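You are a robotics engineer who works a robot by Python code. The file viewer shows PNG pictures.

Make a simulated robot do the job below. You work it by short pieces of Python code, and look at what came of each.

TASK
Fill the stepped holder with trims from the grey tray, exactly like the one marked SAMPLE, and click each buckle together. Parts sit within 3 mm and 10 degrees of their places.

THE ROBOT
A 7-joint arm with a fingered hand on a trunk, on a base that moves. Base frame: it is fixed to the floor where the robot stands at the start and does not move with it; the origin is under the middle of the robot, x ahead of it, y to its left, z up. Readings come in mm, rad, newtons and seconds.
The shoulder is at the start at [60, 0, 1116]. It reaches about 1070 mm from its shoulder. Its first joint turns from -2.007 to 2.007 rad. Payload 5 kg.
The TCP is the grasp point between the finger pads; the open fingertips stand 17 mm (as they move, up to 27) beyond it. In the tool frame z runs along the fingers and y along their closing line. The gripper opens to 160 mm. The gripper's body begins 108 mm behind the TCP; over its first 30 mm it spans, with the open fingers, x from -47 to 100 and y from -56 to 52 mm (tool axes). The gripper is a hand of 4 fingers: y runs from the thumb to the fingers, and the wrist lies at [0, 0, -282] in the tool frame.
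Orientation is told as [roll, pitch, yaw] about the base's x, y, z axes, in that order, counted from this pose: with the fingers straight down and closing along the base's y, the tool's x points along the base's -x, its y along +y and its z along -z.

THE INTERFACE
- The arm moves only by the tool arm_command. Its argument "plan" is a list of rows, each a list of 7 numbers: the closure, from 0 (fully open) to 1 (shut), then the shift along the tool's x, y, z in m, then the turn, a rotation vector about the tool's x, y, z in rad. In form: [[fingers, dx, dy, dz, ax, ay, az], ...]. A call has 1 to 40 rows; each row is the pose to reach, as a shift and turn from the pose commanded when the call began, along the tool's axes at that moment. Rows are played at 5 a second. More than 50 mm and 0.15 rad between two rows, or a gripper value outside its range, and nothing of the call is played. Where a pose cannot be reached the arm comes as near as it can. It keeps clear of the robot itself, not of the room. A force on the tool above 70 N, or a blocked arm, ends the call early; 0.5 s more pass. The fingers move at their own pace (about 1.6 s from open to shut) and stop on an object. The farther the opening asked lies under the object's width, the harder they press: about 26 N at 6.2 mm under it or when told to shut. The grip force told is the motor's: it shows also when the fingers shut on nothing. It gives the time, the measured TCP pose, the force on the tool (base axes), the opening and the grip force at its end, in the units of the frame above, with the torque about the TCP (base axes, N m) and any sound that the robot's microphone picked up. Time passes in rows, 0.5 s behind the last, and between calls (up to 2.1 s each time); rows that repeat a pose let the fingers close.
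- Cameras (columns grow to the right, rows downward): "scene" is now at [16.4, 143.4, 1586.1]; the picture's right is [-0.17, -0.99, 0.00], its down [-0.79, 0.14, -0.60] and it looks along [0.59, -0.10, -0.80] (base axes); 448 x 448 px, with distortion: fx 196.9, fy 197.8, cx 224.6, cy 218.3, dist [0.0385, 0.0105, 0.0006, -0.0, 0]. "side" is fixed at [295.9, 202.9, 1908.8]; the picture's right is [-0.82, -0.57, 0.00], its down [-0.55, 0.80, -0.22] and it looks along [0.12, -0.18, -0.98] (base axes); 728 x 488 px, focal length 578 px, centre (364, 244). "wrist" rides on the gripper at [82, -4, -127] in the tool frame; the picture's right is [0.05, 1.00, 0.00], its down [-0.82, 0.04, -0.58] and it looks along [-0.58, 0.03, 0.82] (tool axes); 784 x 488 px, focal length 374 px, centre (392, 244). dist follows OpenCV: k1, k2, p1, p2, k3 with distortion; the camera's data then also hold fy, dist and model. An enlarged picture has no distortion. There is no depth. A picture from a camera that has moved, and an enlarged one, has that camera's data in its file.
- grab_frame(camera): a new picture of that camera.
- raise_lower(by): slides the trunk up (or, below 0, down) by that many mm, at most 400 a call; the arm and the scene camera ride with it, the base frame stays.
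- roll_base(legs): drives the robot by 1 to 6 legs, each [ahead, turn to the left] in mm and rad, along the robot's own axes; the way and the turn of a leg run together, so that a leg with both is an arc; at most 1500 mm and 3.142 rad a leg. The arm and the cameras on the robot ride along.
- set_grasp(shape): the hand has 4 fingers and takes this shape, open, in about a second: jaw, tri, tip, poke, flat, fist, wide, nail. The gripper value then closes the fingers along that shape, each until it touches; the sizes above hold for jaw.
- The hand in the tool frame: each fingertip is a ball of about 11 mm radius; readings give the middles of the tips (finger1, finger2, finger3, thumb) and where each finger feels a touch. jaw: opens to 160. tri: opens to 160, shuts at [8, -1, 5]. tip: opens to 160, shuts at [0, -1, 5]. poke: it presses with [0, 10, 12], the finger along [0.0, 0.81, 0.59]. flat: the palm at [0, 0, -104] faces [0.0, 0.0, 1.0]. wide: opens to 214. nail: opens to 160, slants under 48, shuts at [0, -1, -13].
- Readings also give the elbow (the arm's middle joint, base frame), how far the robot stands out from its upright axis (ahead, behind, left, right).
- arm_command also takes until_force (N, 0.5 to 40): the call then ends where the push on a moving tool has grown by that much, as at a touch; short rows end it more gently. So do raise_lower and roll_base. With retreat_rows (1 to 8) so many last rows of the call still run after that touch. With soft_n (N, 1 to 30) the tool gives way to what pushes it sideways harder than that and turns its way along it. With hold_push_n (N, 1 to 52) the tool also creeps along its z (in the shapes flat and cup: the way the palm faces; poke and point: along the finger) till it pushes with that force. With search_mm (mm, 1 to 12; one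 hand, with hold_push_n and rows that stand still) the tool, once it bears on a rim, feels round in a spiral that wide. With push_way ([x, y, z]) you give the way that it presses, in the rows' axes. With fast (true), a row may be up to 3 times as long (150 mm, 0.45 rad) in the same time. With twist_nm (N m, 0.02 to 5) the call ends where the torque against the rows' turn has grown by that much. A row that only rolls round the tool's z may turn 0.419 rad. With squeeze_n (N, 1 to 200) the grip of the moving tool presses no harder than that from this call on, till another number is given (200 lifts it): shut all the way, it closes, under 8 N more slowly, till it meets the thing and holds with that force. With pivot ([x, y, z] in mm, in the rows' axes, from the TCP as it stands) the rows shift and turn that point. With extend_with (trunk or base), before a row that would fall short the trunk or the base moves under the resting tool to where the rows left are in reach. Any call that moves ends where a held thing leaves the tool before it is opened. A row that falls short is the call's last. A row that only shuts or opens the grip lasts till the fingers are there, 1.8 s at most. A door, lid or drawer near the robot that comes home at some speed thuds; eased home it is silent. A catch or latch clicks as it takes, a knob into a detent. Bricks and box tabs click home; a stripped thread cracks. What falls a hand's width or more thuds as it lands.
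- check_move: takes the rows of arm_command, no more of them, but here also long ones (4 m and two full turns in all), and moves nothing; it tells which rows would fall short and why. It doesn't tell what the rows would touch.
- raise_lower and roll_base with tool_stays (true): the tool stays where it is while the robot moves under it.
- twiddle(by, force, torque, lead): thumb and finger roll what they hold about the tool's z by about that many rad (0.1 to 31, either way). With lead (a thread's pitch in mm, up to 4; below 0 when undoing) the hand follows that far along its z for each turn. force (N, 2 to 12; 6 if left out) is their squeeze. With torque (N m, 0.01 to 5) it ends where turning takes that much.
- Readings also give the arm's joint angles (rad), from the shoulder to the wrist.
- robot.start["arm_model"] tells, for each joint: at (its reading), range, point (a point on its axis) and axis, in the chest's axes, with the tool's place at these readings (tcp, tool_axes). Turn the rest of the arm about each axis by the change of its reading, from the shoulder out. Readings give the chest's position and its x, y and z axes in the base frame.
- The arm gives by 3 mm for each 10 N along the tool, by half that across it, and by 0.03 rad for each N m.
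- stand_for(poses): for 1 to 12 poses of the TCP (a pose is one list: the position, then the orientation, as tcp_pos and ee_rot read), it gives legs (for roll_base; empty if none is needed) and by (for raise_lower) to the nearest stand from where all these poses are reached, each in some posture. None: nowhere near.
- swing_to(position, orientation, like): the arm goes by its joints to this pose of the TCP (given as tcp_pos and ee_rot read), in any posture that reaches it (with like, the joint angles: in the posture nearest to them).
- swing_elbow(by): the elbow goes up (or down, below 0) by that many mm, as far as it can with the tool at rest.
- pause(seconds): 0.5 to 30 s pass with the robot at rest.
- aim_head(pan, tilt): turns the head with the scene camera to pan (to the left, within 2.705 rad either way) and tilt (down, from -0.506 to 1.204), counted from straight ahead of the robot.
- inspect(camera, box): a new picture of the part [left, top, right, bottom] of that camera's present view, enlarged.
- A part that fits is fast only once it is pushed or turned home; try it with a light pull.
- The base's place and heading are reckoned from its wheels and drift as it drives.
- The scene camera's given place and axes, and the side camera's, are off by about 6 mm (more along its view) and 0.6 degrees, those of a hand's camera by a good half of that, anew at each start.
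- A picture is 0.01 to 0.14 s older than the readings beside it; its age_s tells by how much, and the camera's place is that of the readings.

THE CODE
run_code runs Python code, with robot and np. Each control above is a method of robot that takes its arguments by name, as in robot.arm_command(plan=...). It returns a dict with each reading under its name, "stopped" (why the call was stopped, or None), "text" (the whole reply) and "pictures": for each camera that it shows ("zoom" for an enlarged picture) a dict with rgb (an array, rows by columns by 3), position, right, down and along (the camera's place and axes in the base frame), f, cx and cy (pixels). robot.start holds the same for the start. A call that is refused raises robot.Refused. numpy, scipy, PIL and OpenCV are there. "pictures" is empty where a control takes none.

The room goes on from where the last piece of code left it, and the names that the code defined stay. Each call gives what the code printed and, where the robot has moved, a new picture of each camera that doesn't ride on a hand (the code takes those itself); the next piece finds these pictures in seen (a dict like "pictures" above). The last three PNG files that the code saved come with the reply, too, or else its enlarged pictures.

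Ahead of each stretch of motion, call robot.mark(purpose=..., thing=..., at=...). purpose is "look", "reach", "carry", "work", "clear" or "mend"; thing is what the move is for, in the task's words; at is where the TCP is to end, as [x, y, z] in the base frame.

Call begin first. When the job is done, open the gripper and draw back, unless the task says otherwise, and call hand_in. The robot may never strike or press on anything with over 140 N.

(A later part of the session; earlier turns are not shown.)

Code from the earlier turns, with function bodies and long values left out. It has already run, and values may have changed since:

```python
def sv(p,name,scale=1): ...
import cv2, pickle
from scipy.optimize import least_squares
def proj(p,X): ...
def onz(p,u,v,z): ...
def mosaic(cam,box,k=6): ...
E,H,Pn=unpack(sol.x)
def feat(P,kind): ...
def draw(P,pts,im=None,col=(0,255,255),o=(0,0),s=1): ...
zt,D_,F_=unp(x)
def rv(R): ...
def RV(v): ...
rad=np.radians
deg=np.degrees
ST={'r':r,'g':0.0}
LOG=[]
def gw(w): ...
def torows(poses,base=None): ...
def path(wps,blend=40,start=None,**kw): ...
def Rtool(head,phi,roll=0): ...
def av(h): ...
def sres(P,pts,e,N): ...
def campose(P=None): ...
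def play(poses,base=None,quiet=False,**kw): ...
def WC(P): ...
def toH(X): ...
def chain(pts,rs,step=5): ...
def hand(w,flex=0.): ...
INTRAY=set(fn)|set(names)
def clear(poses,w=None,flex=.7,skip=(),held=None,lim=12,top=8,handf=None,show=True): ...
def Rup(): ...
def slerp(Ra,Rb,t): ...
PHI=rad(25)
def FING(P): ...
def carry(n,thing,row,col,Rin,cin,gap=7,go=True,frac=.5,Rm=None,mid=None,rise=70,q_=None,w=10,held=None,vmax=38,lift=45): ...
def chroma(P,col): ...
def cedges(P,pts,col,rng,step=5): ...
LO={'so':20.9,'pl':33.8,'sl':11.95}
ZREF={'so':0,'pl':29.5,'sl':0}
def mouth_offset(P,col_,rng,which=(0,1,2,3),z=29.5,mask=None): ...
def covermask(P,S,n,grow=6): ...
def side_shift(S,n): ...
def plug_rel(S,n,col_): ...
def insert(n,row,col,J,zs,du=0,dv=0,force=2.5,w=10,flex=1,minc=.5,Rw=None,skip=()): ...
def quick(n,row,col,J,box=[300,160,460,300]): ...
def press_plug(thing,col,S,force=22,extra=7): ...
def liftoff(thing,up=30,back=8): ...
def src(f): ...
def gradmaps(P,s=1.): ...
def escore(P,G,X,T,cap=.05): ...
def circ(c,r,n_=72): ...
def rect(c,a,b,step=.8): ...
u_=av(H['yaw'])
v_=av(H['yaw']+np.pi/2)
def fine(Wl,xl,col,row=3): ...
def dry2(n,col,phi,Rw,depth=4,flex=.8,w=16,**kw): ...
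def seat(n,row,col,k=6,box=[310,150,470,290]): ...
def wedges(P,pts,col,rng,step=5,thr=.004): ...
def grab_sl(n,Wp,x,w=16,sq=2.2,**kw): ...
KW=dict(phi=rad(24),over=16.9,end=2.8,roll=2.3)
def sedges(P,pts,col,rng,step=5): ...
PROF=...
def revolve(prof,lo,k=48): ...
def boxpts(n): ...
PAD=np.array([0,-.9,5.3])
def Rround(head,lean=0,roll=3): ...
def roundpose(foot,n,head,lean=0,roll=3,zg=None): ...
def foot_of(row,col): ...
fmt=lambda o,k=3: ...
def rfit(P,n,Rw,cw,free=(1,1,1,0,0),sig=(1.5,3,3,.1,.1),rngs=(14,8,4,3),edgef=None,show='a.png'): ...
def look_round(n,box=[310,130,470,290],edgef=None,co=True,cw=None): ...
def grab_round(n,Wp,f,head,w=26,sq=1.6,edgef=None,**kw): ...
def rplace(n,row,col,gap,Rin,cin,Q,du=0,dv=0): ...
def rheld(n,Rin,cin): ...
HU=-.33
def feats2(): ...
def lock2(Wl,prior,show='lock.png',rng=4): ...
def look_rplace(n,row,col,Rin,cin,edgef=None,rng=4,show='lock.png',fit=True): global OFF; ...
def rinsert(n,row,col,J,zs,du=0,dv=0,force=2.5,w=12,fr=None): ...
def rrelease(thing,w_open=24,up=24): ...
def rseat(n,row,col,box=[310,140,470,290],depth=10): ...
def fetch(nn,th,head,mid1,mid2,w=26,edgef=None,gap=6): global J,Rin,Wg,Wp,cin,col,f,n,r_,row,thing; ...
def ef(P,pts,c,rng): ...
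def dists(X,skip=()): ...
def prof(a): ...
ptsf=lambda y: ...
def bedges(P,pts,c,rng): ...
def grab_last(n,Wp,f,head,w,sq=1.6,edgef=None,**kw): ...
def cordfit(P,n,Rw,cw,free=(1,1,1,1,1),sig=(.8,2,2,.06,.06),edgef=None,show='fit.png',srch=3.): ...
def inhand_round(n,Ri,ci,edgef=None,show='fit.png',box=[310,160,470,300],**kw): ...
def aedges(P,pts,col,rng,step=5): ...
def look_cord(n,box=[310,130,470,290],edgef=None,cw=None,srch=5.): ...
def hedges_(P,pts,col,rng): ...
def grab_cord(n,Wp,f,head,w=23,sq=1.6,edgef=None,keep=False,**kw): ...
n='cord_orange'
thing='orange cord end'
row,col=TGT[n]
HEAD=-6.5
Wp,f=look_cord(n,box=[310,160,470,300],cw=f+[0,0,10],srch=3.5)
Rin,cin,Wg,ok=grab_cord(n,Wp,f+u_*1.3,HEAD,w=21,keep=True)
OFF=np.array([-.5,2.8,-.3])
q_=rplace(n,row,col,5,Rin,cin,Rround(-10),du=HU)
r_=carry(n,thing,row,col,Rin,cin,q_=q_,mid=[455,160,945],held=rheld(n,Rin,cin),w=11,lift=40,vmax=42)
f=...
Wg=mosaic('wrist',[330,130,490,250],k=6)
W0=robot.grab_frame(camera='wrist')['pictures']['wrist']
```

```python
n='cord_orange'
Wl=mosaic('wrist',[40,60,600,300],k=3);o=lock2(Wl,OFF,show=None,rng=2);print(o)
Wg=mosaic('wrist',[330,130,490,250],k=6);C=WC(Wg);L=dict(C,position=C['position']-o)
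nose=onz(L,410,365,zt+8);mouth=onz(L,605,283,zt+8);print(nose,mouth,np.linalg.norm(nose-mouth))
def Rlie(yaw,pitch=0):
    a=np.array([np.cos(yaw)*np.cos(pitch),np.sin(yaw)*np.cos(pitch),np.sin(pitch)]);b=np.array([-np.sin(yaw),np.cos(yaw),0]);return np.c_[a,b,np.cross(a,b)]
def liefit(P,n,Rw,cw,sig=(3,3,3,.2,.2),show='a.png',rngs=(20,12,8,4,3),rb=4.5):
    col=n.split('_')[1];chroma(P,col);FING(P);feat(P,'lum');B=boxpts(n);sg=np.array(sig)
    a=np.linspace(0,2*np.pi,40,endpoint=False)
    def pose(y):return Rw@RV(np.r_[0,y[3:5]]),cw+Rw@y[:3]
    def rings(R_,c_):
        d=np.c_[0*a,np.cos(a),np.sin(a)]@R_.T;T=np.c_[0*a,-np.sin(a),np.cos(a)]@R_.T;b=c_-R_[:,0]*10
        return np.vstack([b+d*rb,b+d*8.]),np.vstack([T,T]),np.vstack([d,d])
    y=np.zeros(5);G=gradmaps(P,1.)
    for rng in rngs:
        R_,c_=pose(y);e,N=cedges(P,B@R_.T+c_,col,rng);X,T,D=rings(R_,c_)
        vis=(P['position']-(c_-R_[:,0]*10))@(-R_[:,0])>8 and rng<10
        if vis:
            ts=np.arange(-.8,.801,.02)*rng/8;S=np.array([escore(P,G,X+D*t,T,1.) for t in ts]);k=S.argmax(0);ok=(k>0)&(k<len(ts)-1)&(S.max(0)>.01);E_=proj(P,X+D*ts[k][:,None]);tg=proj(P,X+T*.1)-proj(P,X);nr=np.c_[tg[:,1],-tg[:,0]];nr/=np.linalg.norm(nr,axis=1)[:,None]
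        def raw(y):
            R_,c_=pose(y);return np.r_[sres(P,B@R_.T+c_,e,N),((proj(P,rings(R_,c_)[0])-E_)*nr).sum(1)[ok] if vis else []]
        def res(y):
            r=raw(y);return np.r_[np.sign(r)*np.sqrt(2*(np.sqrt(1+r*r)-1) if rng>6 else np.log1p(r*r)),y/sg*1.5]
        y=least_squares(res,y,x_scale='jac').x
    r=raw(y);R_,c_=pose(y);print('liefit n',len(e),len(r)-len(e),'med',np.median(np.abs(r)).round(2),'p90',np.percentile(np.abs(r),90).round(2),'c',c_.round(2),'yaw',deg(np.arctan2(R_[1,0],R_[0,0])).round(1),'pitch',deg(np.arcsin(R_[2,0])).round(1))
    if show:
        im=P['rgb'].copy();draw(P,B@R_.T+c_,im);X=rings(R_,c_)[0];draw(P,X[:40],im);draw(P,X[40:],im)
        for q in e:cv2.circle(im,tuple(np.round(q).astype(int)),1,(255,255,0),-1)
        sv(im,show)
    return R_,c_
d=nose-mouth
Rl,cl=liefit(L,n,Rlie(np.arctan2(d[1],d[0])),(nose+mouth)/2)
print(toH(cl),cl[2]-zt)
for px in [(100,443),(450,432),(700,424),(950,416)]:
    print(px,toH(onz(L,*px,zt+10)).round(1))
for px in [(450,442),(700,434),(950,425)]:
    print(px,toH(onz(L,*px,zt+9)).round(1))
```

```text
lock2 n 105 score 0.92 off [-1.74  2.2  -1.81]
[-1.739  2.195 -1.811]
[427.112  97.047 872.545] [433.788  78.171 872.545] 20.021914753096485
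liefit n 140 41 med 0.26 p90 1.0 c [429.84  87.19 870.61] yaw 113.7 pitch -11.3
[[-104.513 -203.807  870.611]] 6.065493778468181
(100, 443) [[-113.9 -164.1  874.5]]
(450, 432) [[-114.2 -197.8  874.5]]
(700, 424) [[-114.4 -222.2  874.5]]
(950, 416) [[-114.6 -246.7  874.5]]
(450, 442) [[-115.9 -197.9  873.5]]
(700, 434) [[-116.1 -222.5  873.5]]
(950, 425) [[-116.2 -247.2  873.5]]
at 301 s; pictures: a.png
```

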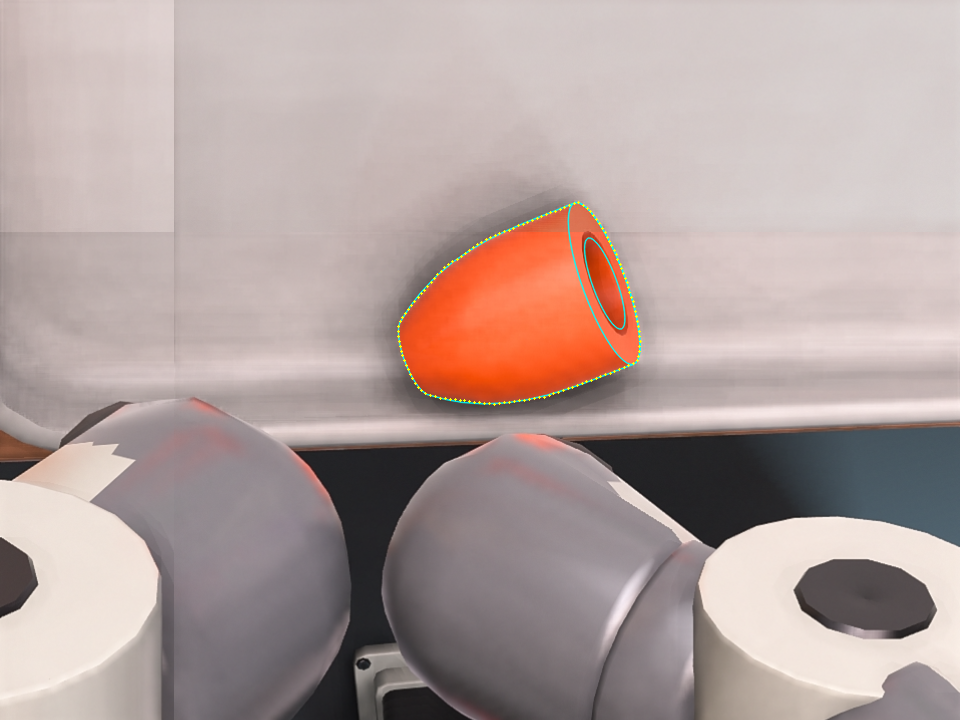

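```python
import linecache
import re
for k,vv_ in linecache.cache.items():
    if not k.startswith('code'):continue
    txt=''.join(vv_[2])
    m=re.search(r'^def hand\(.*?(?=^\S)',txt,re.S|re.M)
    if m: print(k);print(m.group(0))
print(deg(PHI),KW,D_)
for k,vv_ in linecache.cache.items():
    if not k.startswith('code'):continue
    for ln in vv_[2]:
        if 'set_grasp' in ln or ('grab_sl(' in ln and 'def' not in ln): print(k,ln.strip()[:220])
print(type(LOG),len(LOG))
```

```text
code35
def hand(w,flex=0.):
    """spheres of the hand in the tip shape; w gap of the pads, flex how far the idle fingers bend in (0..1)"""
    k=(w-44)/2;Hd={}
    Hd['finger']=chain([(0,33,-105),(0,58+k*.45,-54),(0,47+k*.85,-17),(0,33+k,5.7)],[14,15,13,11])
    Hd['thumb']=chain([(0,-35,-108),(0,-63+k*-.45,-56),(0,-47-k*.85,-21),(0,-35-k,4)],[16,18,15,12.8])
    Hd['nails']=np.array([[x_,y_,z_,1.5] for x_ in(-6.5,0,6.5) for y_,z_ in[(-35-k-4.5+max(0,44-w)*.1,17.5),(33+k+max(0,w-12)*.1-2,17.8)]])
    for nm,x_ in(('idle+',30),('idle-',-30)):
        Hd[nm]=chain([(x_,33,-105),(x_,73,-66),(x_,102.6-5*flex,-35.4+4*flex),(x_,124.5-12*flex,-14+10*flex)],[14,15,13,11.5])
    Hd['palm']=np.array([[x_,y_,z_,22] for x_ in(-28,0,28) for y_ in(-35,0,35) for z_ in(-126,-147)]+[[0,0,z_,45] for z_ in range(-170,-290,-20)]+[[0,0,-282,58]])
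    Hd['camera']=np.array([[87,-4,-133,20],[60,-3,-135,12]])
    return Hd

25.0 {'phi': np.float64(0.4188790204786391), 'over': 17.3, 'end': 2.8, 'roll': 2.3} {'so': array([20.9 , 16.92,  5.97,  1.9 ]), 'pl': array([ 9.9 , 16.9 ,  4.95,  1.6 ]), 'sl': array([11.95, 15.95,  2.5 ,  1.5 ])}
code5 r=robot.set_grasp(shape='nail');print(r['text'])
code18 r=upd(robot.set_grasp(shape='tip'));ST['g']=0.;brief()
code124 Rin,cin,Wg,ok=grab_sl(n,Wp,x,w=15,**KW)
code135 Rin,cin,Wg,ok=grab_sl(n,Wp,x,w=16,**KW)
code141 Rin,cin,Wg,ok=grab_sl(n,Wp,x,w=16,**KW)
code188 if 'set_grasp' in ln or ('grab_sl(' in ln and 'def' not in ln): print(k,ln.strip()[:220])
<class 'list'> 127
at 301 s; pictures: none, as the robot has not moved
```

```python
last=None
for i,r in enumerate(LOG):
    r=r if isinstance(r,dict) else r[-1]
    ft=r.get('fingertips')
    if ft is None: continue
    print(i,r['time_s'],r['width'],ft[1],ft[3],r.get('touch') and [r['touch'][1],r['touch'][3]]) if i%2==0 else None
```

```text
0 3.4 50.4 [-0.4, 31.7, -11.0] [0.3, -36.4, -12.4] None
2 7.1 44.8 [0.5, 30.0, 5.7] [0.6, -38.1, 4.3] None
4 12.4 28.1 [0.1, 23.0, 6.5] [-0.7, -24.1, 3.4] [[0.7, 16.5, 7.5], [1.9, -17.9, 7.7]]
6 14.9 8.7 [0.0, 15.9, 7.4] [0.0, -18.2, 4.1] [[2.4, 13.4, 18.0], [5.5, -19.4, 18.7]]
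8 21.9 9.3 [-0.7, 14.9, 6.2] [0.0, -18.2, 4.1] [[2.7, 13.5, 17.6], [5.1, -21.2, 19.0]]
10 24.9 9.3 [-0.7, 14.9, 6.2] [0.0, -18.2, 4.1] [[3.8, 13.4, 17.8], [5.2, -21.9, 17.8]]
12 30.9 19.4 [-0.1, 21.4, 5.6] [0.2, -22.6, 4.1] None
14 37.7 10.6 [-0.1, 16.3, 6.5] [0.0, -16.7, 3.4] [[2.7, 14.3, 17.7], [4.0, -19.8, 18.4]]
16 41.4 17.8 [-0.3, 18.5, 5.7] [0.6, -21.5, 4.2] None
18 47.8 11.6 [-0.2, 15.0, 6.0] [-0.1, -18.9, 3.5] [[5.4, 12.1, 18.3], [2.6, -20.7, 18.0]]
20 54.3 10.9 [-0.2, 15.0, 6.0] [-0.1, -18.9, 3.5] [[2.1, 13.2, 18.5], [3.0, -20.5, 19.1]]
22 59.6 20.1 [0.2, 19.7, 5.3] [0.4, -23.5, 3.8] None
24 66.0 9.2 [-0.3, 15.8, 7.3] [0.3, -18.2, 4.4] [[2.7, 13.6, 17.8], [-0.2, -20.0, 19.3]]
26 69.4 9.2 [-0.3, 15.8, 7.3] [-0.1, -16.9, 3.6] [[4.5, 14.7, 19.0], [3.8, -19.8, 19.1]]
28 75.0 17.8 [0.3, 20.3, 6.4] [-0.3, -21.9, 4.3] None
30 82.3 9.3 [0.6, 16.3, 6.6] [-0.1, -17.1, 3.9] [[2.1, 14.1, 17.5], [3.5, -20.1, 19.5]]
32 88.6 9.6 [0.6, 16.3, 6.6] [-0.1, -17.1, 3.9] [[2.7, 14.2, 18.1], [3.6, -19.6, 19.5]]
34 92.0 9.6 [0.6, 16.3, 6.6] [-0.1, -17.1, 3.9] [[3.0, 13.8, 17.6], [2.2, -20.1, 19.3]]
36 96.1 0.0 [0.1, 7.9, 6.8] [-0.4, -11.9, 3.7] [None, [-5.9, -10.2, 16.1]]
38 100.9 20.0 [-0.4, 20.8, 6.2] [-0.1, -21.5, 4.2] None
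40 107.0 8.1 [0.3, 16.0, 6.5] [0.5, -17.4, 5.5] [[-0.4, 13.9, 19.1], [1.4, -19.8, 18.6]]
42 109.0 8.1 [0.3, 16.0, 6.5] [0.5, -17.4, 5.5] [[0.1, 13.4, 19.4], [1.9, -20.0, 18.7]]
44 112.6 0.2 [0.7, 10.5, 6.0] [-0.3, -12.9, 4.0] None
46 115.8 19.2 [0.3, 19.8, 5.3] [0.3, -22.4, 4.1] None
48 122.1 9.4 [0.9, 14.8, 5.4] [-0.1, -18.1, 5.1] [[4.1, 13.7, 18.0], [4.7, -20.9, 19.4]]
50 127.6 10.2 [0.9, 14.8, 5.4] [-0.1, -18.1, 5.1] [[3.2, 13.4, 18.3], [4.3, -20.6, 19.4]]
52 129.4 10.2 [0.9, 14.8, 5.4] [-0.1, -18.1, 5.1] [[3.3, 13.2, 18.3], [3.4, -21.0, 18.5]]
54 133.2 0.0 [-0.3, 10.2, 5.7] [0.2, -11.7, 3.9] None
56 136.0 19.5 [-0.8, 19.9, 6.6] [0.2, -22.2, 3.5] None
58 141.6 6.7 [-0.2, 14.8, 7.1] [0.4, -18.7, 4.7] [[3.0, 13.0, 17.0], [-0.1, -19.9, 19.1]]
60 146.4 7.2 [0.0, 14.4, 7.4] [0.4, -17.5, 3.6] [[1.8, 12.9, 18.3], [-1.9, -21.2, 19.1]]
62 148.9 7.2 [0.0, 14.4, 7.4] [0.4, -17.5, 3.6] [[1.7, 13.1, 17.9], [-1.0, -21.6, 18.8]]
64 153.0 0.2 [-0.6, 10.1, 7.5] [-0.6, -9.5, 3.9] [None, [-5.6, -8.9, 15.8]]
66 158.2 17.3 [0.1, 19.3, 6.2] [0.1, -21.2, 4.1] None
68 165.2 7.5 [0.2, 15.1, 7.0] [0.2, -16.7, 3.8] [[2.6, 13.3, 17.4], [1.8, -19.6, 19.1]]
70 167.3 7.5 [0.2, 15.1, 7.0] [0.2, -16.7, 3.8] [[3.4, 13.4, 17.4], [2.3, -18.7, 19.4]]
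72 173.3 15.0 [0.5, 17.8, 7.2] [0.1, -21.4, 4.3] None
74 179.8 6.5 [0.4, 13.6, 5.6] [0.1, -17.8, 4.8] [[4.1, 12.4, 17.5], [2.8, -19.8, 18.7]]
76 182.1 6.5 [-0.4, 13.9, 7.8] [0.1, -17.8, 4.8] [[5.6, 12.8, 18.1], [-0.1, -18.8, 19.7]]
78 184.5 17.6 [0.0, 18.7, 6.1] [-0.5, -20.9, 3.7] None
80 192.7 9.1 [0.2, 17.3, 6.5] [0.1, -14.6, 4.3] [[3.6, 16.1, 18.7], [4.5, -14.4, 15.9]]
82 199.9 8.6 [-0.3, 17.1, 7.2] [-0.4, -16.2, 4.2] [[3.8, 15.1, 18.3], [3.8, -17.2, 18.9]]
84 202.8 17.8 [0.2, 18.5, 5.5] [0.4, -20.3, 3.6] None
86 210.5 10.2 [0.1, 14.3, 6.2] [0.1, -19.2, 4.1] [[4.0, 11.1, 18.3], [4.0, -21.4, 18.4]]
88 219.4 10.3 [0.1, 14.3, 6.2] [0.1, -19.2, 4.1] [[5.1, 11.0, 18.5], [6.0, -21.6, 17.7]]
90 222.5 20.5 [0.1, 19.3, 5.2] [-0.2, -22.1, 4.0] None
92 228.8 12.0 [-0.1, 16.4, 5.9] [0.4, -19.9, 4.8] [[0.1, 7.1, 5.5], [-0.3, -8.3, 5.4]]
94 233.3 13.0 [-0.2, 16.7, 5.9] [0.4, -19.9, 4.8] [[-0.3, 7.9, 5.7], [0.4, -8.2, 4.5]]
96 238.1 23.6 [-0.2, 22.7, 7.6] [-0.3, -25.4, 3.8] None
98 242.6 12.3 [0.1, 16.4, 6.0] [-0.4, -19.8, 4.0] [[-0.3, 6.9, 5.2], [0.4, -7.8, 5.5]]
100 246.0 23.2 [0.1, 22.3, 5.9] [0.2, -24.6, 4.3] None
102 251.0 13.2 [-0.3, 15.4, 6.0] [-0.5, -20.6, 4.8] [[2.1, 7.4, 5.5], [3.6, -8.7, 4.5]]
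104 255.7 13.6 [-0.3, 15.4, 6.0] [-0.5, -20.6, 4.8] [[1.9, 7.7, 6.3], [3.0, -9.0, 3.6]]
106 261.1 22.2 [-0.4, 20.5, 7.7] [-0.6, -24.5, 3.7] None
108 264.1 10.7 [-0.2, 16.6, 7.7] [0.9, -20.4, 4.2] [[-0.1, 6.9, 6.2], [1.3, -9.3, 5.1]]
110 269.2 11.7 [-0.2, 16.6, 7.7] [0.9, -20.4, 4.2] [[-0.2, 5.7, 5.7], [0.7, -8.6, 5.4]]
112 274.0 21.3 [-0.1, 22.1, 6.9] [-0.3, -25.5, 4.6] None
114 277.0 10.2 [0.4, 14.9, 6.3] [0.3, -18.9, 4.5] [[0.9, 5.9, 7.9], [0.3, -9.5, 7.1]]
116 281.9 10.2 [0.4, 14.9, 6.3] [0.3, -18.9, 4.5] [[-0.2, 6.2, 9.0], [-0.2, -8.7, 7.1]]
118 286.4 23.4 [0.2, 21.9, 6.4] [-0.5, -23.9, 3.8] None
120 291.3 10.3 [0.1, 16.0, 5.9] [-0.1, -16.9, 3.5] [[-0.2, 8.4, 9.6], [0.3, -6.9, 9.2]]
122 294.6 19.3 [-0.4, 19.8, 6.8] [0.1, -22.0, 3.8] None
124 298.0 19.7 [-0.4, 19.8, 6.8] [-0.8, -22.8, 3.5] None
126 301.0 0.9 [-0.5, 11.0, 6.2] [0.2, -13.4, 4.3] None
at 301 s; pictures: none, as the robot has not moved
```

```python
for i in list(range(91,127)):
    r=LOG[i];r=r if isinstance(r,dict) else r[-1]
    ft=r['fingertips'];tc=r.get('touch')
    s=''
    if tc and tc[1] and tc[3]:
        a=np.array(tc[1])-ft[1];b=np.array(tc[3])-ft[3];s='  d %s %s  ang %.0f %.0f span %.1f'%(a.round(1),b.round(1),deg(np.arctan2(np.hypot(a[0],a[2]),-a[1])),deg(np.arctan2(np.hypot(b[0],b[2]),b[1])),tc[1][1]-tc[3][1])
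    print(i,r['time_s'],r['width'],r['grip_force'],ft[0],ft[1],ft[2],ft[3],s or tc)
```

```text
91 226.5 26.4 0.0 [29.6, 124.6, -14.5] [-0.4, 24.0, 6.2] [-29.9, 122.1, -12.1] [-0.1, -25.2, 4.1] None
92 228.8 12.0 1.4 [29.7, 120.3, -12.2] [-0.1, 16.4, 5.9] [-29.8, 121.1, -12.0] [0.4, -19.9, 4.8]   d [ 0.2 -9.3 -0.4] [-0.7 11.6  0.6]  ang 3 5 span 15.4
93 232.0 13.0 1.7 [30.7, 115.3, -5.7] [-0.2, 16.7, 5.9] [-30.7, 117.1, -9.3] [0.4, -19.9, 4.8]   d [ 0.1 -9.9  0.9] [-0.2 12.2 -0.5]  ang 5 3 span 14.5
94 233.3 13.0 1.6 [30.7, 115.3, -5.7] [-0.2, 16.7, 5.9] [-30.7, 117.1, -9.3] [0.4, -19.9, 4.8]   d [-0.1 -8.8 -0.2] [ 0.  11.7 -0.3]  ang 1 1 span 16.1
95 235.4 22.4 0.0 [29.2, 125.4, -15.5] [-1.3, 22.4, 7.3] [-30.2, 124.1, -14.6] [-0.4, -24.4, 3.9] None
96 238.1 23.6 0.0 [29.2, 125.4, -15.5] [-0.2, 22.7, 7.6] [-30.4, 123.7, -14.1] [-0.3, -25.4, 3.8] None
97 240.3 12.2 1.6 [30.1, 121.4, -12.4] [0.1, 16.4, 6.0] [-30.3, 120.9, -12.2] [-0.4, -19.8, 4.0]   d [-0.5 -9.5  0.2] [-0.1 11.8  1.1]  ang 3 5 span 14.9
98 242.6 12.3 1.8 [30.1, 118.6, -8.6] [0.1, 16.4, 6.0] [-30.1, 114.7, -6.3] [-0.4, -19.8, 4.0]   d [-0.4 -9.5 -0.8] [ 0.8 12.   1.5]  ang 5 8 span 14.7
99 244.0 12.0 1.2 [30.1, 118.6, -8.6] [-0.5, 15.6, 6.0] [-30.1, 114.7, -6.3] [-0.8, -19.3, 3.9]   d [ 1.3 -9.1  0.2] [ 0.4 11.7  0.7]  ang 8 4 span 14.1
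100 246.0 23.2 0.0 [30.0, 123.6, -13.6] [0.1, 22.3, 5.9] [-30.5, 123.0, -12.6] [0.2, -24.6, 4.3] None
101 248.9 24.8 0.1 [30.0, 123.6, -13.6] [-0.3, 22.9, 6.7] [-30.5, 123.0, -12.6] [0.2, -24.6, 4.3] None
102 251.0 13.2 2.1 [30.1, 119.6, -11.3] [-0.3, 15.4, 6.0] [-29.7, 118.4, -9.2] [-0.5, -20.6, 4.8]   d [ 2.4 -8.  -0.5] [ 4.1 11.9 -0.3]  ang 17 19 span 16.1
103 254.4 13.6 1.6 [29.9, 117.2, -8.6] [-0.3, 15.4, 6.0] [-30.6, 114.8, -6.1] [-0.5, -20.6, 4.8]   d [ 2.4 -8.1 -0.4] [ 3.3 11.3  0. ]  ang 17 16 span 16.6
104 255.7 13.6 1.8 [29.9, 117.2, -8.6] [-0.3, 15.4, 6.0] [-30.6, 114.8, -6.1] [-0.5, -20.6, 4.8]   d [ 2.2 -7.7  0.3] [ 3.5 11.6 -1.2]  ang 16 18 span 16.7
105 257.6 23.3 0.0 [29.1, 123.1, -14.1] [-0.1, 22.9, 6.3] [-30.0, 121.7, -13.1] [-0.6, -24.5, 3.7] None
106 261.1 22.2 0.0 [29.1, 123.1, -14.1] [-0.4, 20.5, 7.7] [-29.8, 121.7, -12.0] [-0.6, -24.5, 3.7] None
107 262.3 22.2 0.1 [29.1, 123.1, -14.1] [-0.4, 20.5, 7.7] [-29.8, 121.7, -12.0] [-0.6, -24.5, 3.7] None
108 264.1 10.7 1.6 [29.5, 119.9, -11.7] [-0.2, 16.6, 7.7] [-29.9, 118.5, -9.0] [0.9, -20.4, 4.2]   d [ 0.1 -9.7 -1.5] [ 0.4 11.1  0.9]  ang 9 5 span 16.2
109 268.0 11.7 0.8 [29.6, 116.9, -9.9] [-0.2, 16.6, 7.7] [-30.6, 117.9, -8.8] [0.9, -20.4, 4.2]   d [  0.2 -11.2  -1.2] [ 0.5 11.7  1. ]  ang 6 5 span 14.1
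110 269.2 11.7 1.6 [29.6, 116.9, -9.9] [-0.2, 16.6, 7.7] [-30.6, 117.9, -8.8] [0.9, -20.4, 4.2]   d [  0.  -10.9  -2. ] [-0.2 11.8  1.2]  ang 10 6 span 14.3
111 271.1 19.8 0.1 [29.8, 125.3, -14.9] [-0.1, 21.4, 6.7] [-30.4, 124.4, -15.0] [0.2, -23.5, 4.2] None
112 274.0 21.3 0.1 [29.8, 125.3, -14.9] [-0.1, 22.1, 6.9] [-30.4, 124.4, -15.0] [-0.3, -25.5, 4.6] None
113 276.3 10.2 1.5 [30.4, 119.6, -10.8] [0.4, 14.9, 6.3] [-30.1, 121.2, -10.9] [0.3, -18.9, 4.5]   d [ 0.1 -8.9  1.6] [-2.4  2.5  9.3]  ang 10 75 span 22.4
114 277.0 10.2 1.6 [29.8, 117.7, -9.1] [0.4, 14.9, 6.3] [-29.5, 119.4, -10.0] [0.3, -18.9, 4.5]   d [ 0.5 -9.   1.6] [0.  9.4 2.6]  ang 11 15 span 15.4
115 280.4 10.2 1.9 [29.8, 117.7, -9.1] [0.4, 14.9, 6.3] [-30.7, 117.7, -8.6] [0.3, -18.9, 4.5]   d [-0.6 -8.1  1.7] [ 0.5 10.1  1.8]  ang 13 10 span 15.6
116 281.9 10.2 1.5 [29.8, 117.7, -9.1] [0.4, 14.9, 6.3] [-30.7, 117.7, -8.6] [0.3, -18.9, 4.5]   d [-0.6 -8.7  2.7] [-0.5 10.2  2.6]  ang 18 15 span 14.9
117 283.9 23.4 0.0 [30.2, 125.3, -15.3] [0.2, 21.9, 6.4] [-29.5, 123.6, -14.0] [-0.5, -23.9, 3.8] None
118 286.4 23.4 0.3 [30.2, 125.3, -15.3] [0.2, 21.9, 6.4] [-30.5, 123.8, -14.9] [-0.5, -23.9, 3.8] None
119 288.8 11.7 1.5 [30.0, 118.4, -10.1] [0.1, 16.0, 5.9] [-30.5, 118.4, -10.0] [-0.1, -16.9, 3.5]   d [-0.5 -8.4  3.3] [0.  9.9 4.6]  ang 22 25 span 14.6
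120 291.3 10.3 1.8 [30.1, 117.5, -9.5] [0.1, 16.0, 5.9] [-30.3, 117.8, -8.8] [-0.1, -16.9, 3.5]   d [-0.3 -7.6  3.7] [ 0.4 10.   5.7]  ang 26 30 span 15.3
121 292.7 10.3 1.6 [30.1, 117.5, -9.5] [0.1, 16.0, 5.9] [-30.3, 117.8, -8.8] [-0.1, -16.9, 3.5]   d [ 0.  -6.9  3. ] [0.3 9.8 5.6]  ang 23 30 span 16.2
122 294.6 19.3 0.0 [29.8, 122.8, -13.0] [-0.4, 19.8, 6.8] [-29.8, 122.6, -15.1] [0.1, -22.0, 3.8] None
123 297.1 19.7 0.0 [29.8, 122.8, -13.0] [-0.4, 19.8, 6.8] [-29.8, 122.6, -15.1] [-0.8, -22.8, 3.5] None
124 298.0 19.7 0.0 [29.8, 122.8, -13.0] [-0.4, 19.8, 6.8] [-29.8, 122.6, -15.1] [-0.8, -22.8, 3.5] None
125 299.6 9.6 1.5 [30.4, 122.1, -11.5] [0.1, 15.6, 7.3] [-29.8, 122.6, -15.1] [-0.1, -19.1, 4.7]   d [-2.2 -6.6  2.5] [-4.3  5.   7. ]  ang 27 59 span 23.1
126 301.0 0.9 1.9 [29.7, 121.1, -11.3] [-0.5, 11.0, 6.2] [-29.7, 124.8, -14.7] [0.2, -13.4, 4.3] None
at 301 s; pictures: none, as the robot has not moved
```

```python
ZF=862.6
W_first=(Wl,Wg,o.copy(),L)
for j in robot.start['arm_model']['joints'] if 'joints' in robot.start['arm_model'] else []: print(j)
p,R=campose()
def liepose(Rl,cl,head,lean,roll=0,zg=10,h=13.2,lat=0):
    a=Rl[:,0];Q=Rround(head,lean,roll);g=cl+a*(zg-10);e=(ZF+h-g[2])/Rl[2,2];m=g+Rl[:,2]*e+av(rad(head-90))*lat
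    return m-Q@PAD,Q
for hd,le in[(-66,57),(-50,57),(-30,57),(-15,57)]:
    t,Q=liepose(Rl,cl+u_*20+v_*10,hd,le,3)
    ps=path([(t+[0,0,30],Q,gw(24)),(t,Q)],start=(p,R,1.),vmax=44)
    print(hd,le,len(ps),robot.check_move(plan=torows(ps,(p,R)))['text'].split('fingertips at')[0].strip()[:400])
    clear(ps[-1:],w=22,flex=.5,skip=('cord_orange','trayfloor','table'))
for hd,le in[(-180,-44),(-170,-44),(-160,-44)]:
    Q=Rround(hd,le,3);t=foot_of(4,2)+[0,0,5+10]-u_*4.5-Q@PAD
    t0,Q0=liepose(Rl,cl+u_*20+v_*10,-50,57,3)
    ps=[(t0+[0,0,40],Q0,1.),(t0+[0,30,70],Rround(-90,10),1.),(t+[0,-40,70],Rround(-140,-20),1.),(t+[0,0,30],Q,1.),(t,Q,1.)]
    print(hd,le,robot.check_move(plan=torows(ps,(p,R)))['text'].split('fingertips at')[0].strip()[:500])
    clear(ps[-1:],w=13,flex=.7,skip=('cord_orange','peg2'))
```

```text
-66 57 13 every row is in reach
  clear: finger/rim_f -5.0@0, thumb/rim_l -0.5@0, thumb/step3 9.9@0, nails/rim_f 10.8@0
-50 57 11 every row is in reach
  clear: finger/rim_f -3.2@0, thumb/rim_l -2.2@0
-30 57 10 would fall short: row 7, 8, 9 (row 7: joint 4 at its end (1 is at the shoulder); short by 3.0 mm and 0.122 rad; another posture of the arm reaches the last pose; with extend_with the robot looks for a place from which the rows are in reach)
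  clear: thumb/rim_l -3.3@0, finger/rim_f -0.6@0
-15 57 10 would fall short: row 5, 6, 7, 8, 9, 10 (row 5: joint 4 at its end (1 is at the shoulder); short by 2.0 mm and 0.052 rad; the last pose is in reach with the trunk moved by 150.0 mm; with extend_with the robot looks for a place from which the rows are in reach)
  clear: thumb/rim_l -2.7@0, finger/rim_f 2.4@0, thumb/rim_f 4.4@0, idle-/rim_f 6.1@0
-180 -44 would fall short: row 4 (row 4: joint 7 at its end (1 is at the shoulder); short by 32.0 mm and 0.506 rad; another posture of the arm reaches the last pose; with extend_with the robot looks for a place from which the rows are in reach)
  clear: nails/step4 -0.8@0, thumb/step4 2.2@0, finger/step4 4.7@0, finger/cord_white 7.1@0, nails/step3 9.4@0, idle+/step4 11.1@0, idle+/table 11.4@0
-170 -44 every row is in reach
  clear: nails/step4 -0.8@0, thumb/step4 2.2@0, finger/step4 4.7@0, nails/step3 6.3@0, thumb/step3 9.2@0, thumb/peg3 10.7@0, finger/cord_white 10.9@0, idle+/table 11.9@0
-160 -44 would fall short: row 4 (row 4: the arm can't take that pose from this posture; short by 27.0 mm and 0.297 rad; another posture of the arm reaches the last pose; with extend_with the robot looks for a place from which the rows are in reach)
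  clear: nails/step4 -0.8@0, thumb/step4 2.2@0, nails/step3 3.8@0, finger/step4 4.7@0, thumb/step3 6.1@0, thumb/peg3 9.3@0
at 301 s; pictures: scene, side
```

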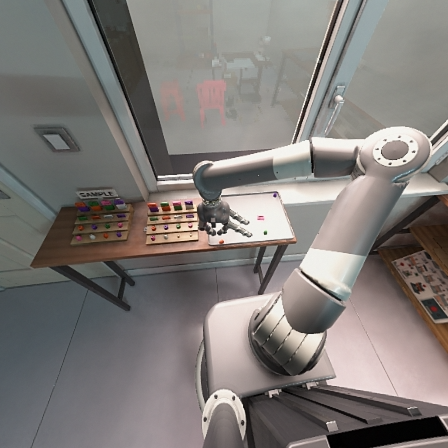

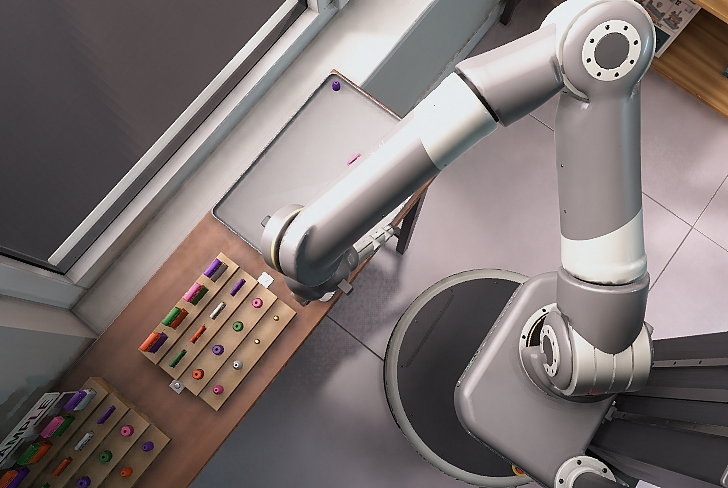

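```python
am=robot.start['arm_model'];print(am if len(str(am))<2500 else str(am)[:2500])
print({k:ST['r'][k] for k in ST['r'] if k not in('text','pictures')})
```

```text
{'at': [0.62291, 0.14172, 0.17488, 1.67325, -0.4948, 1.58493, -2.48395], 'range': [[-1.95477, 1.95477], [-0.31416, 2.70526], [-2.56563, 2.56563], [0.03491, 2.56563], [-2.86234, 2.86234], [-2.86234, 2.86234], [-3.00197, 3.00197]], 'point': [[60.0, 0.0, -99.9], [60.0, 0.0, 0.1], [73.3, -9.6, 115.0], [139.6, -48.8, 377.6], [258.1, -106.2, 385.8], [492.5, -217.6, 321.8], [492.5, -217.6, 251.8]], 'axis': [[0.0, 0.0, -1.0], [0.5835, 0.8121, 0.0], [0.1146, -0.0824, 0.99], [0.4347, 0.9002, 0.0246], [0.8768, -0.4169, -0.2395], [0.6854, 0.5292, -0.5001], [0.0001, -0.0001, -1.0]], 'slides': [False, False, False, False, False, False, False], 'tcp': [492.5, -217.6, 40.1], 'tool_axes': [[-1.0, 0.0, -0.0001], [0.0, 1.0, -0.0001], [0.0001, -0.0001, -1.0]]}
{'stopped': 'stopped in row 5: the held thing left the tool; the commanded pose is now the measured one', 'time_s': 301.0, 'tcp_pos': [440.9, 105.3, 935.5], 'ee_rot': [0.052, -0.006, 3.016], 'wrist_force': [0.7, 1.4, 0.6], 'ft_torque': [-0.08, 0.07, 0.01], 'width': 0.9, 'grip_force': 1.9, 'shape': 'tip', 'fingertips': [[29.7, 121.1, -11.3], [-0.5, 11.0, 6.2], [-29.7, 124.8, -14.7], [0.2, -13.4, 4.3]], 'joint angles': [0.897, 0.955, 1.562, 2.231, 2.503, -1.489, 0.222], 'elbow': [286.7, -219.5, 1342.4], "joints allow a turn about the tool's z of": [3.316, -4.189], 'trunk travel left (down, up)': [-726.0, 264.0], 'robot x, y, heading': [-0.4, 0.8, -0.002], 'stands out': [551.0, 302.0, 345.0, 345.0], 'chest position': [0.9, 1.2, 1116.6], 'chest axes': [[1.0, -0.0002, -0.0006], [0.0002, 1.0, -0.0013], [0.0006, 0.0013, 1.0]], 'head pan, tilt': [-0.171, 0.929], 'stopped in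 row 5': 'the held thing left the tool; the commanded pose is now the measured one'}
at 301 s; pictures: none, as the robot has not moved
```

```python
AT=np.array(am['at']);RG=np.array(am['range']);AP=np.array(am['point']);AA=np.array(am['axis']);AA/=np.linalg.norm(AA,axis=1)[:,None]
def fk(q,ch=np.array([.9,1.2,1116.6]),pts=False):
    R=np.eye(3);t=np.zeros(3);P=[]
    for i in range(7):
        P.append(R@AP[i]+t+ch);Ri=RV(AA[i]*(q[i]-AT[i]));t=t+R@(AP[i]-Ri@AP[i]);R=R@Ri
    return (R@np.array(am['tcp'])+t+ch,R@np.array(am['tool_axes']).T)+((np.array(P),) if pts else ())
q_now=np.array(ST['r']['joint angles']);a_,b_,P_=fk(q_now,pts=True);print(a_,deg(rv(b_@R.T)),P_[3])
def ik(t,Q,q0,wn=2.,ch=np.array([.9,1.2,1116.6])):
    def res(q):
        a,b=fk(q,ch);return np.r_[a-t,rv(b@Q.T)*300,(q-q0)*wn]
    s=least_squares(res,np.clip(q0,RG[:,0]+1e-3,RG[:,1]-1e-3),bounds=(RG[:,0],RG[:,1]));return s.x,np.linalg.norm(s.fun[:6])
def follow(ps,q,**kw):
    o=[]
    for t,Q,g in ps:q,e=ik(t,Q,q,**kw);o.append((q,e))
    return o
for hp in(-66,-50):
  t0,Q0=liepose(Rl,cl+u_*20+v_*10,hp,57,3)
  a=follow(path([(t0+[0,0,30],Q0),(t0,Q0)],start=(p,R,1.)),q_now);qp=a[-1][0];print('pick',hp,qp.round(2),max(e for _,e in a).round(1),fk(qp,pts=True)[2][3].round())
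  for hd in(-160,-170,-180):
    Q=Rround(hd,-44,3);t=foot_of(4,2)+[0,0,5+10]-u_*4.5-Q@PAD
    ps=path([(t0+[0,0,40],Q0),((t0+t)/2+[0,0,70],slerp(Q0,Q,.5)),(t+[0,0,30],Q),(t,Q)],start=(t0,Q0,1.))
    b=follow(ps,qp);print('   place',hd,len(ps),b[-1][0].round(2),max(e for _,e in b).round(1),fk(b[-1][0],pts=True)[2][3].round())
    ps2=path([(t0+[0,0,30],Q0),(t0,Q0)],start=(p,R,1.))+ps
    print('      ',robot.check_move(plan=torows(ps2[-40:],(p,R)))['text'].split('fingertips at')[0].strip()[:300])
```

```text
[441.225 106.049 934.884] [0.141 0.039 0.139] [ 288.856 -221.163 1339.884]
pick -66 [-0.24  0.82  0.66  2.14  2.47 -1.85  1.96] 0.0 [ 351.   96. 1358.]
   place -160 20 [-1.66  0.63 -1.05  2.56  2.61  0.63  2.39] 0.3 [  74.  247. 1417.]
       would fall short: row 29 (row 29: joint 7 at its end (1 is at the shoulder); short by 5.0 mm and 0.07 rad; another posture of the arm reaches the last pose; with extend_with the robot looks for a place from which the rows are in reach)
   place -170 21 [-1.89  0.85 -1.21  2.53  2.47  0.52  2.94] 0.6 [   2.  298. 1361.]
       every row is in reach
   place -180 22 [-1.91  0.81 -1.15  2.47  2.71  0.25  3.  ] 0.2 [  -1.  288. 1372.]
       would fall short: row 30 (row 30: joint 7 at its end (1 is at the shoulder); short by 8.0 mm and 0.105 rad; another posture of the arm reaches the last pose; with extend_with the robot looks for a place from which the rows are in reach)
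pick -50 [-0.18  0.8   0.73  2.33  2.22 -1.82  1.95] 0.0 [ 348.   81. 1367.]
   place -160 21 [-1.69  0.66 -1.08  2.56  2.57  0.65  2.44] 1.1 [  66.  256. 1411.]
       would fall short: row 28 (row 28: joint 7 at its end (1 is at the shoulder); short by 10.0 mm and 0.14 rad; another posture of the arm reaches the last pose; with extend_with the robot looks for a place from which the rows are in reach)
   place -170 22 [-1.9   0.86 -1.22  2.53  2.45  0.53  2.96] 0.6 [  -1.  300. 1357.]
       would fall short: row 28 (row 28: joint 7 at its end (1 is at the shoulder); short by 8.0 mm and 0.105 rad; another posture of the arm reaches the last pose; with extend_with the robot looks for a place from which the rows are in reach)
   place -180 23 [-1.91  0.81 -1.15  2.47  2.71  0.25  3.  ] 0.4 [  -1.  288. 1372.]
       every row is in reach
at 301 s; pictures: scene, side
```

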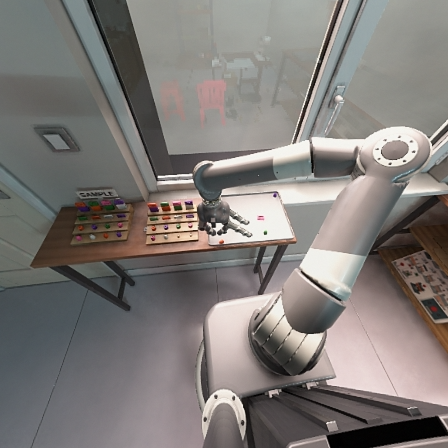

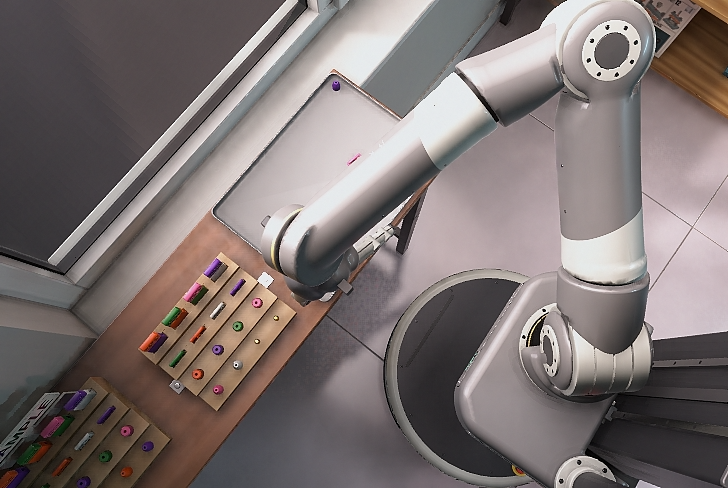

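```python
t0,Q0=liepose(Rl,cl+u_*20+v_*10,-55,57,3);ps0=path([(t0+[0,0,30],Q0),(t0,Q0)],start=(p,R,1.));qp=follow(ps0,q_now)[-1][0][:]
def RR_(hd,le,ro=3):return Rround(hd,le,ro)
for hd in(175,180,185,190,195):
  for le in(-44,-36):
    Q=Rround(hd,le,3);t=foot_of(4,2)+[0,0,5+10]-u_*4.5-Q@PAD
    W_=[(t0+[0,0,30],Q0)]+[(t0+(t-t0)*s+[0,0,90],Rround(-55+(hd+55)*s,57+(le-57)*s)) for s in(.25,.5,.75)]+[(t+[0,0,30],Q),(t,Q)]
    ps=path(W_,start=(t0,Q0,1.));b=follow(ps,qp)
    pc=[ps0[len(ps0)//2],ps0[-1]]+[(a,b_,1.) for a,b_ in W_]
    print('place',hd,le,len(ps),b[-1][0].round(2),max(e for _,e in b).round(1),fk(b[-1][0],pts=True)[2][3].round(),robot.check_move(plan=torows(pc,(p,R)))['text'].split('fingertips at')[0].strip()[:200])
    clear(ps[-1:],w=13,flex=.7,skip=('cord_orange','peg2'),top=5)
```

```text
place 175 -44 34 [ 0.34  1.54  1.5   2.43  1.79 -2.42 -1.68] 0.5 [ 439.  -90. 1124.] every row is in reach
  clear: nails/step4 -0.8@0, thumb/step4 2.2@0, idle+/step4 2.4@0, finger/step4 4.7@0, finger/cord_white 5.1@0
place 175 -36 34 [ 0.39  1.59  1.59  2.38  1.85 -2.34 -1.84] 5.5 [ 434. -109. 1111.] would fall short: row 4 (row 4: joint 4 at its end (1 is at the shoulder); short by 13.0 mm and 0.209 rad; another posture of the arm reaches the last pose; with extend_with the robot looks for a plac
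  clear: nails/step4 -1.2@0, thumb/step4 2.3@0, finger/step4 4.6@0, finger/cord_white 5.3@0, idle+/step4 6.4@0
place 180 -44 35 [ 0.4   1.62  1.52  2.47  1.69 -2.4  -1.83] 2.0 [ 433. -112. 1096.] every row is in reach
  clear: nails/step4 -0.8@0, thumb/step4 2.2@0, finger/step4 4.7@0, finger/cord_white 7.1@0, nails/step3 9.4@0
place 180 -36 34 [ 0.43  1.66  1.62  2.41  1.8  -2.34 -1.97] 7.2 [ 428. -124. 1085.] would fall short: row 4 (row 4: joint 4 at its end (1 is at the shoulder); short by 18.0 mm and 0.279 rad; another posture of the arm reaches the last pose; with extend_with the robot looks for a plac
  clear: nails/step4 -1.2@0, thumb/step4 2.3@0, finger/step4 4.6@0, finger/cord_white 6.9@0, nails/step3 10.1@0
place 185 -44 35 [ 0.46  1.71  1.54  2.5   1.6  -2.37 -2.  ] 3.6 [ 422. -132. 1063.] every row is in reach
  clear: nails/step4 -0.8@0, thumb/step4 2.2@0, finger/step4 4.7@0, nails/step3 7.8@0, finger/cord_white 9.1@0
place 185 -36 35 [ 0.47  1.74  1.64  2.44  1.74 -2.33 -2.11] 8.5 [ 419. -138. 1056.] would fall short: row 4 (row 4: joint 4 at its end (1 is at the shoulder); short by 22.0 mm and 0.332 rad; another posture of the arm reaches the last pose; with extend_with the robot looks for a plac
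  clear: nails/step4 -1.2@0, thumb/step4 2.3@0, finger/step4 4.6@0, nails/step3 8.5@0, finger/cord_white 8.8@0
place 190 -44 36 [ 0.52  1.79  1.57  2.53  1.51 -2.32 -2.19] 5.0 [ 408. -151. 1031.] every row is in reach
  clear: nails/step4 -0.8@0, thumb/step4 2.2@0, finger/step4 4.7@0, nails/step3 6.3@0, thumb/step3 9.2@0
place 190 -36 36 [ 0.51  1.82  1.67  2.46  1.69 -2.33 -2.27] 9.8 [ 407. -150. 1025.] would fall short: row 4 (row 4: joint 4 at its end (1 is at the shoulder); short by 23.0 mm and 0.349 rad; another posture of the arm reaches the last pose; with extend_with the robot looks for a plac
  clear: nails/step4 -1.2@0, thumb/step4 2.3@0, finger/step4 4.6@0, nails/step3 7.0@0, thumb/step3 9.0@0
place 195 -44 37 [ 0.58  1.88  1.59  2.55  1.43 -2.26 -2.4 ] 6.2 [ 391. -168.  998.] would fall short: row 4 (row 4: joint 4 at its end (1 is at the shoulder); short by 18.0 mm and 0.279 rad; another posture of the arm reaches the last pose; with extend_with the robot looks for a plac
  clear: nails/step4 -0.8@0, thumb/step4 2.2@0, finger/step4 4.7@0, nails/step3 5.0@0, thumb/step3 7.6@0
place 195 -36 36 [ 0.55  1.91  1.7   2.47  1.65 -2.32 -2.43] 11.3 [ 393. -158.  992.] would fall short: row 4, 5 (row 4: joint 4 at its end (1 is at the shoulder); short by 24.0 mm and 0.401 rad; another posture of the arm reaches the last pose; with extend_with the robot looks for a p
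  clear: nails/step4 -1.2@0, thumb/step4 2.3@0, finger/step4 4.6@0, nails/step3 5.7@0, thumb/step3 7.5@0
at 301 s; pictures: scene, side
```

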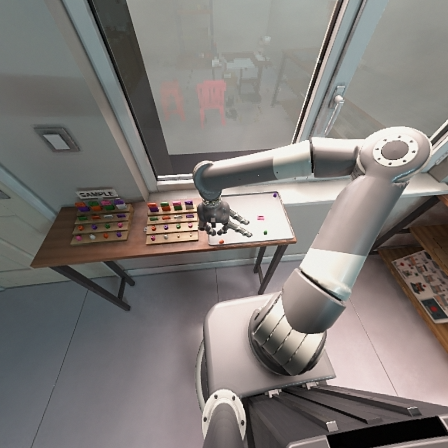

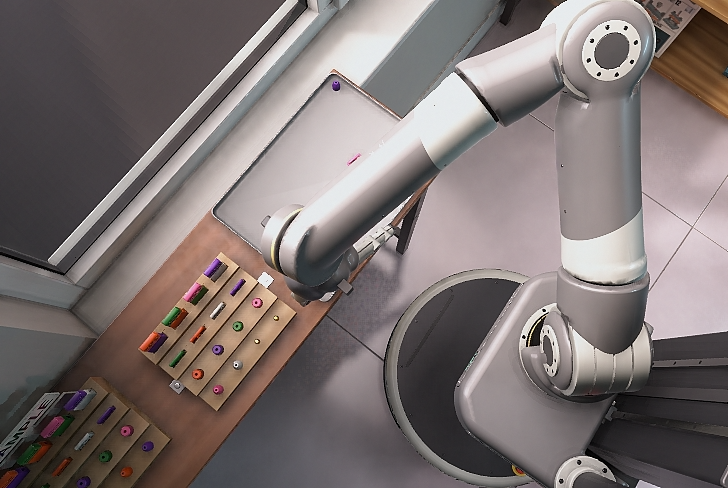

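```python
RIM=dict(u0=-116.,u1=163.,v0=-517.3,v1=-148.,rc=11.,z=ZF+8.5,r=1.5)
def rimd(X):
    Q=toH(X);c=np.array([RIM['u0']+RIM['u1'],RIM['v0']+RIM['v1']])/2;h=np.array([RIM['u1']-RIM['u0'],RIM['v1']-RIM['v0']])/2-RIM['rc']
    d=np.abs(Q[:,:2]-c)-h;s=np.linalg.norm(np.maximum(d,0),axis=1)+np.minimum(d.max(1),0)-RIM['rc']
    return np.hypot(s,np.maximum(Q[:,2]-RIM['z'],0))-RIM['r']
def partd(X,Rw,cw):
    q=(X-cw)@Rw;pr=np.array(PROF['co']);zz=np.linspace(0,20,41);rr=np.interp(zz,pr[:,0],pr[:,1])
    return np.hypot(np.maximum(np.hypot(q[:,1],q[:,2])[:,None]-rr,0),q[:,:1]+10-zz).min(1)
def hand3(w,flex=.3):
    Hd=hand(w,flex);k=(w-44)/2
    Hd['finger']=chain([(0,33,-105),(0,57+k*.45,-54),(0,46+k*.85,-17),(0,32.2+k,6.3)],[14,15,12.5,10.7])
    Hd['thumb']=chain([(0,-35,-108),(0,-63+k*-.45,-56),(0,-47-k*.85,-21),(0,-35-k,4.2)],[16,18,15,12.5])
    yf,yt=32.2+k,-35-k
    Hd['fnail']=np.array([[x_,yf-1.2-(z_-18)*.45,z_,.9] for x_ in(-6,-3,0,3,6) for z_ in(12,15,18)])
    Hd['tnail']=np.array([[x_,yt-3.2+(z_-19)*.45,z_,.9] for x_ in(-6,-3,0,3,6) for z_ in(13,16,19)]);del Hd['nails']
    return Hd
def gaps(t,Q,w,Rw=None,cw=None,keys=('finger','fnail','thumb','tnail'),show=True):
    Hd=hand3(w);o={}
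    for k in keys:
        X=t+Hd[k][:,:3]@Q.T;r=Hd[k][:,3];o[k,'rim']=(rimd(X)-r).min();o[k,'floor']=(X[:,2]-ZF-r).min()
        if Rw is not None:o[k,'part']=(partd(X,Rw,cw)-r).min()
    if show:print('   ',', '.join('%s/%s %.1f'%(*k,v) for k,v in sorted(o.items(),key=lambda t:t[1]) if v<6))
    return o
def FB(w):return np.array([0,32.2+(w-44)/2,6.3])
NORIM=('trayfloor','table','rim_f','rim_l','rim_r','rim_b','cord_orange')
a=Rl[:,0];side=np.r_[-a[1],a[0],0];side/=np.linalg.norm(side);print(side)   # toward the rim
Q=Rround(-60,57,6);w=24
for zg in(3,5,7):
  for lat,h in((16.5,21),(16,22),(15,23)):
    b=cl+a*(zg-10)+side*lat;b[2]=ZF+h;print(zg,lat,h,toH(b).round(1));gaps(b-Q@FB(w),Q,w,Rl,cl)
b=cl+a*(-5)+side*16.5;b[2]=ZF+22;t=b-Q@FB(w)+o*[1,1,0]
p,R=campose();ps=path([(t+[0,0,32],slerp(R,Q,.85),gw(w)),(t+[0,0,18],Q)],start=(p,R,1.),vmax=40,v0=12,v1=5)
oo=clear(ps,flex=.5,skip=('cord_orange',));c=robot.check_move(plan=torows(ps,(p,R)))['text'].split('fingertips at')[0].strip();print(len(ps),c,t)
if c.startswith('every') and (not oo or oo[0][1][0]>6):
    robot.mark(purpose='mend',thing='orange cord end',at=list(map(float,t)));r_=play(ps,(p,R))
    W2=robot.grab_frame(camera='wrist')['pictures']['wrist'];sv(W2['rgb'],'b.png')
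    Wg2=mosaic('wrist',[310,150,480,300],k=6);sv(Wg2['rgb'],'a.png')
```

```text
[-0.916 -0.402  0.   ]
3 16.5 21 [[-116.  -217.5  883.6]]
    finger/rim 0.3, fnail/rim 0.6, finger/part 1.3, tnail/floor 2.9, thumb/floor 4.7
3 16 22 [[-115.6 -217.2  884.6]]
    finger/rim 1.3, finger/part 1.5, fnail/rim 1.7, tnail/floor 3.9, thumb/floor 5.7
3 15 23 [[-114.7 -216.8  885.6]]
    finger/part 1.4, finger/rim 2.4, fnail/rim 3.0, tnail/floor 4.9
5 16.5 21 [[-116.9 -215.7  883.6]]
    finger/rim 0.3, fnail/rim 0.4, finger/part 1.5, tnail/floor 2.9, thumb/floor 4.7
5 16 22 [[-116.5 -215.5  884.6]]
    finger/rim 1.3, fnail/rim 1.3, finger/part 1.7, tnail/floor 3.9, thumb/floor 5.7
5 15 23 [[-115.6 -215.   885.6]]
    finger/part 1.6, finger/rim 2.3, fnail/rim 2.6, tnail/floor 4.9, fnail/part 5.7
7 16.5 21 [[-117.8 -214.   883.6]]
    fnail/rim -0.3, finger/rim 0.4, finger/part 1.8, tnail/floor 2.9, thumb/floor 4.7
7 16 22 [[-117.4 -213.7  884.6]]
    fnail/rim 0.6, finger/rim 1.4, finger/part 2.0, tnail/floor 3.9, thumb/floor 5.7
7 15 23 [[-116.5 -213.3  885.6]]
    finger/part 1.9, fnail/rim 1.9, finger/rim 2.3, tnail/floor 4.9, fnail/part 5.5
  clear: > 12
12 every row is in reach [431.752  94.055 885.692]
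time_s: 303.9 | tcp_pos: [433.9, 92.8, 904.7] | ee_rot: [0.191, 0.991, 2.256] | wrist_force: [-0.5, 0.1, -0.7] | ft_torque: [0.02, -0.01, -0.01] | width: 22.0 | grip_force: 0.1 | fingertips: [[29.4, 123.0, -12.5], [-0.7, 22.1, 7.4], [-29.7, 124.8, -14.7], [-0.2, -25.3, 3.5]] | joint angles: [-0.22, 0.726, 0.7, 2.239, 2.45, -1.831, 1.868] | joints allow a turn about the tool's z of: [1.92, -5.585]
   rows 12 miss [ 2.15 -1.25  1.01] [-0.21 -0.16  0.1 ] stopped None
at 304 s; pictures: scene, side, b.png, a.png
```

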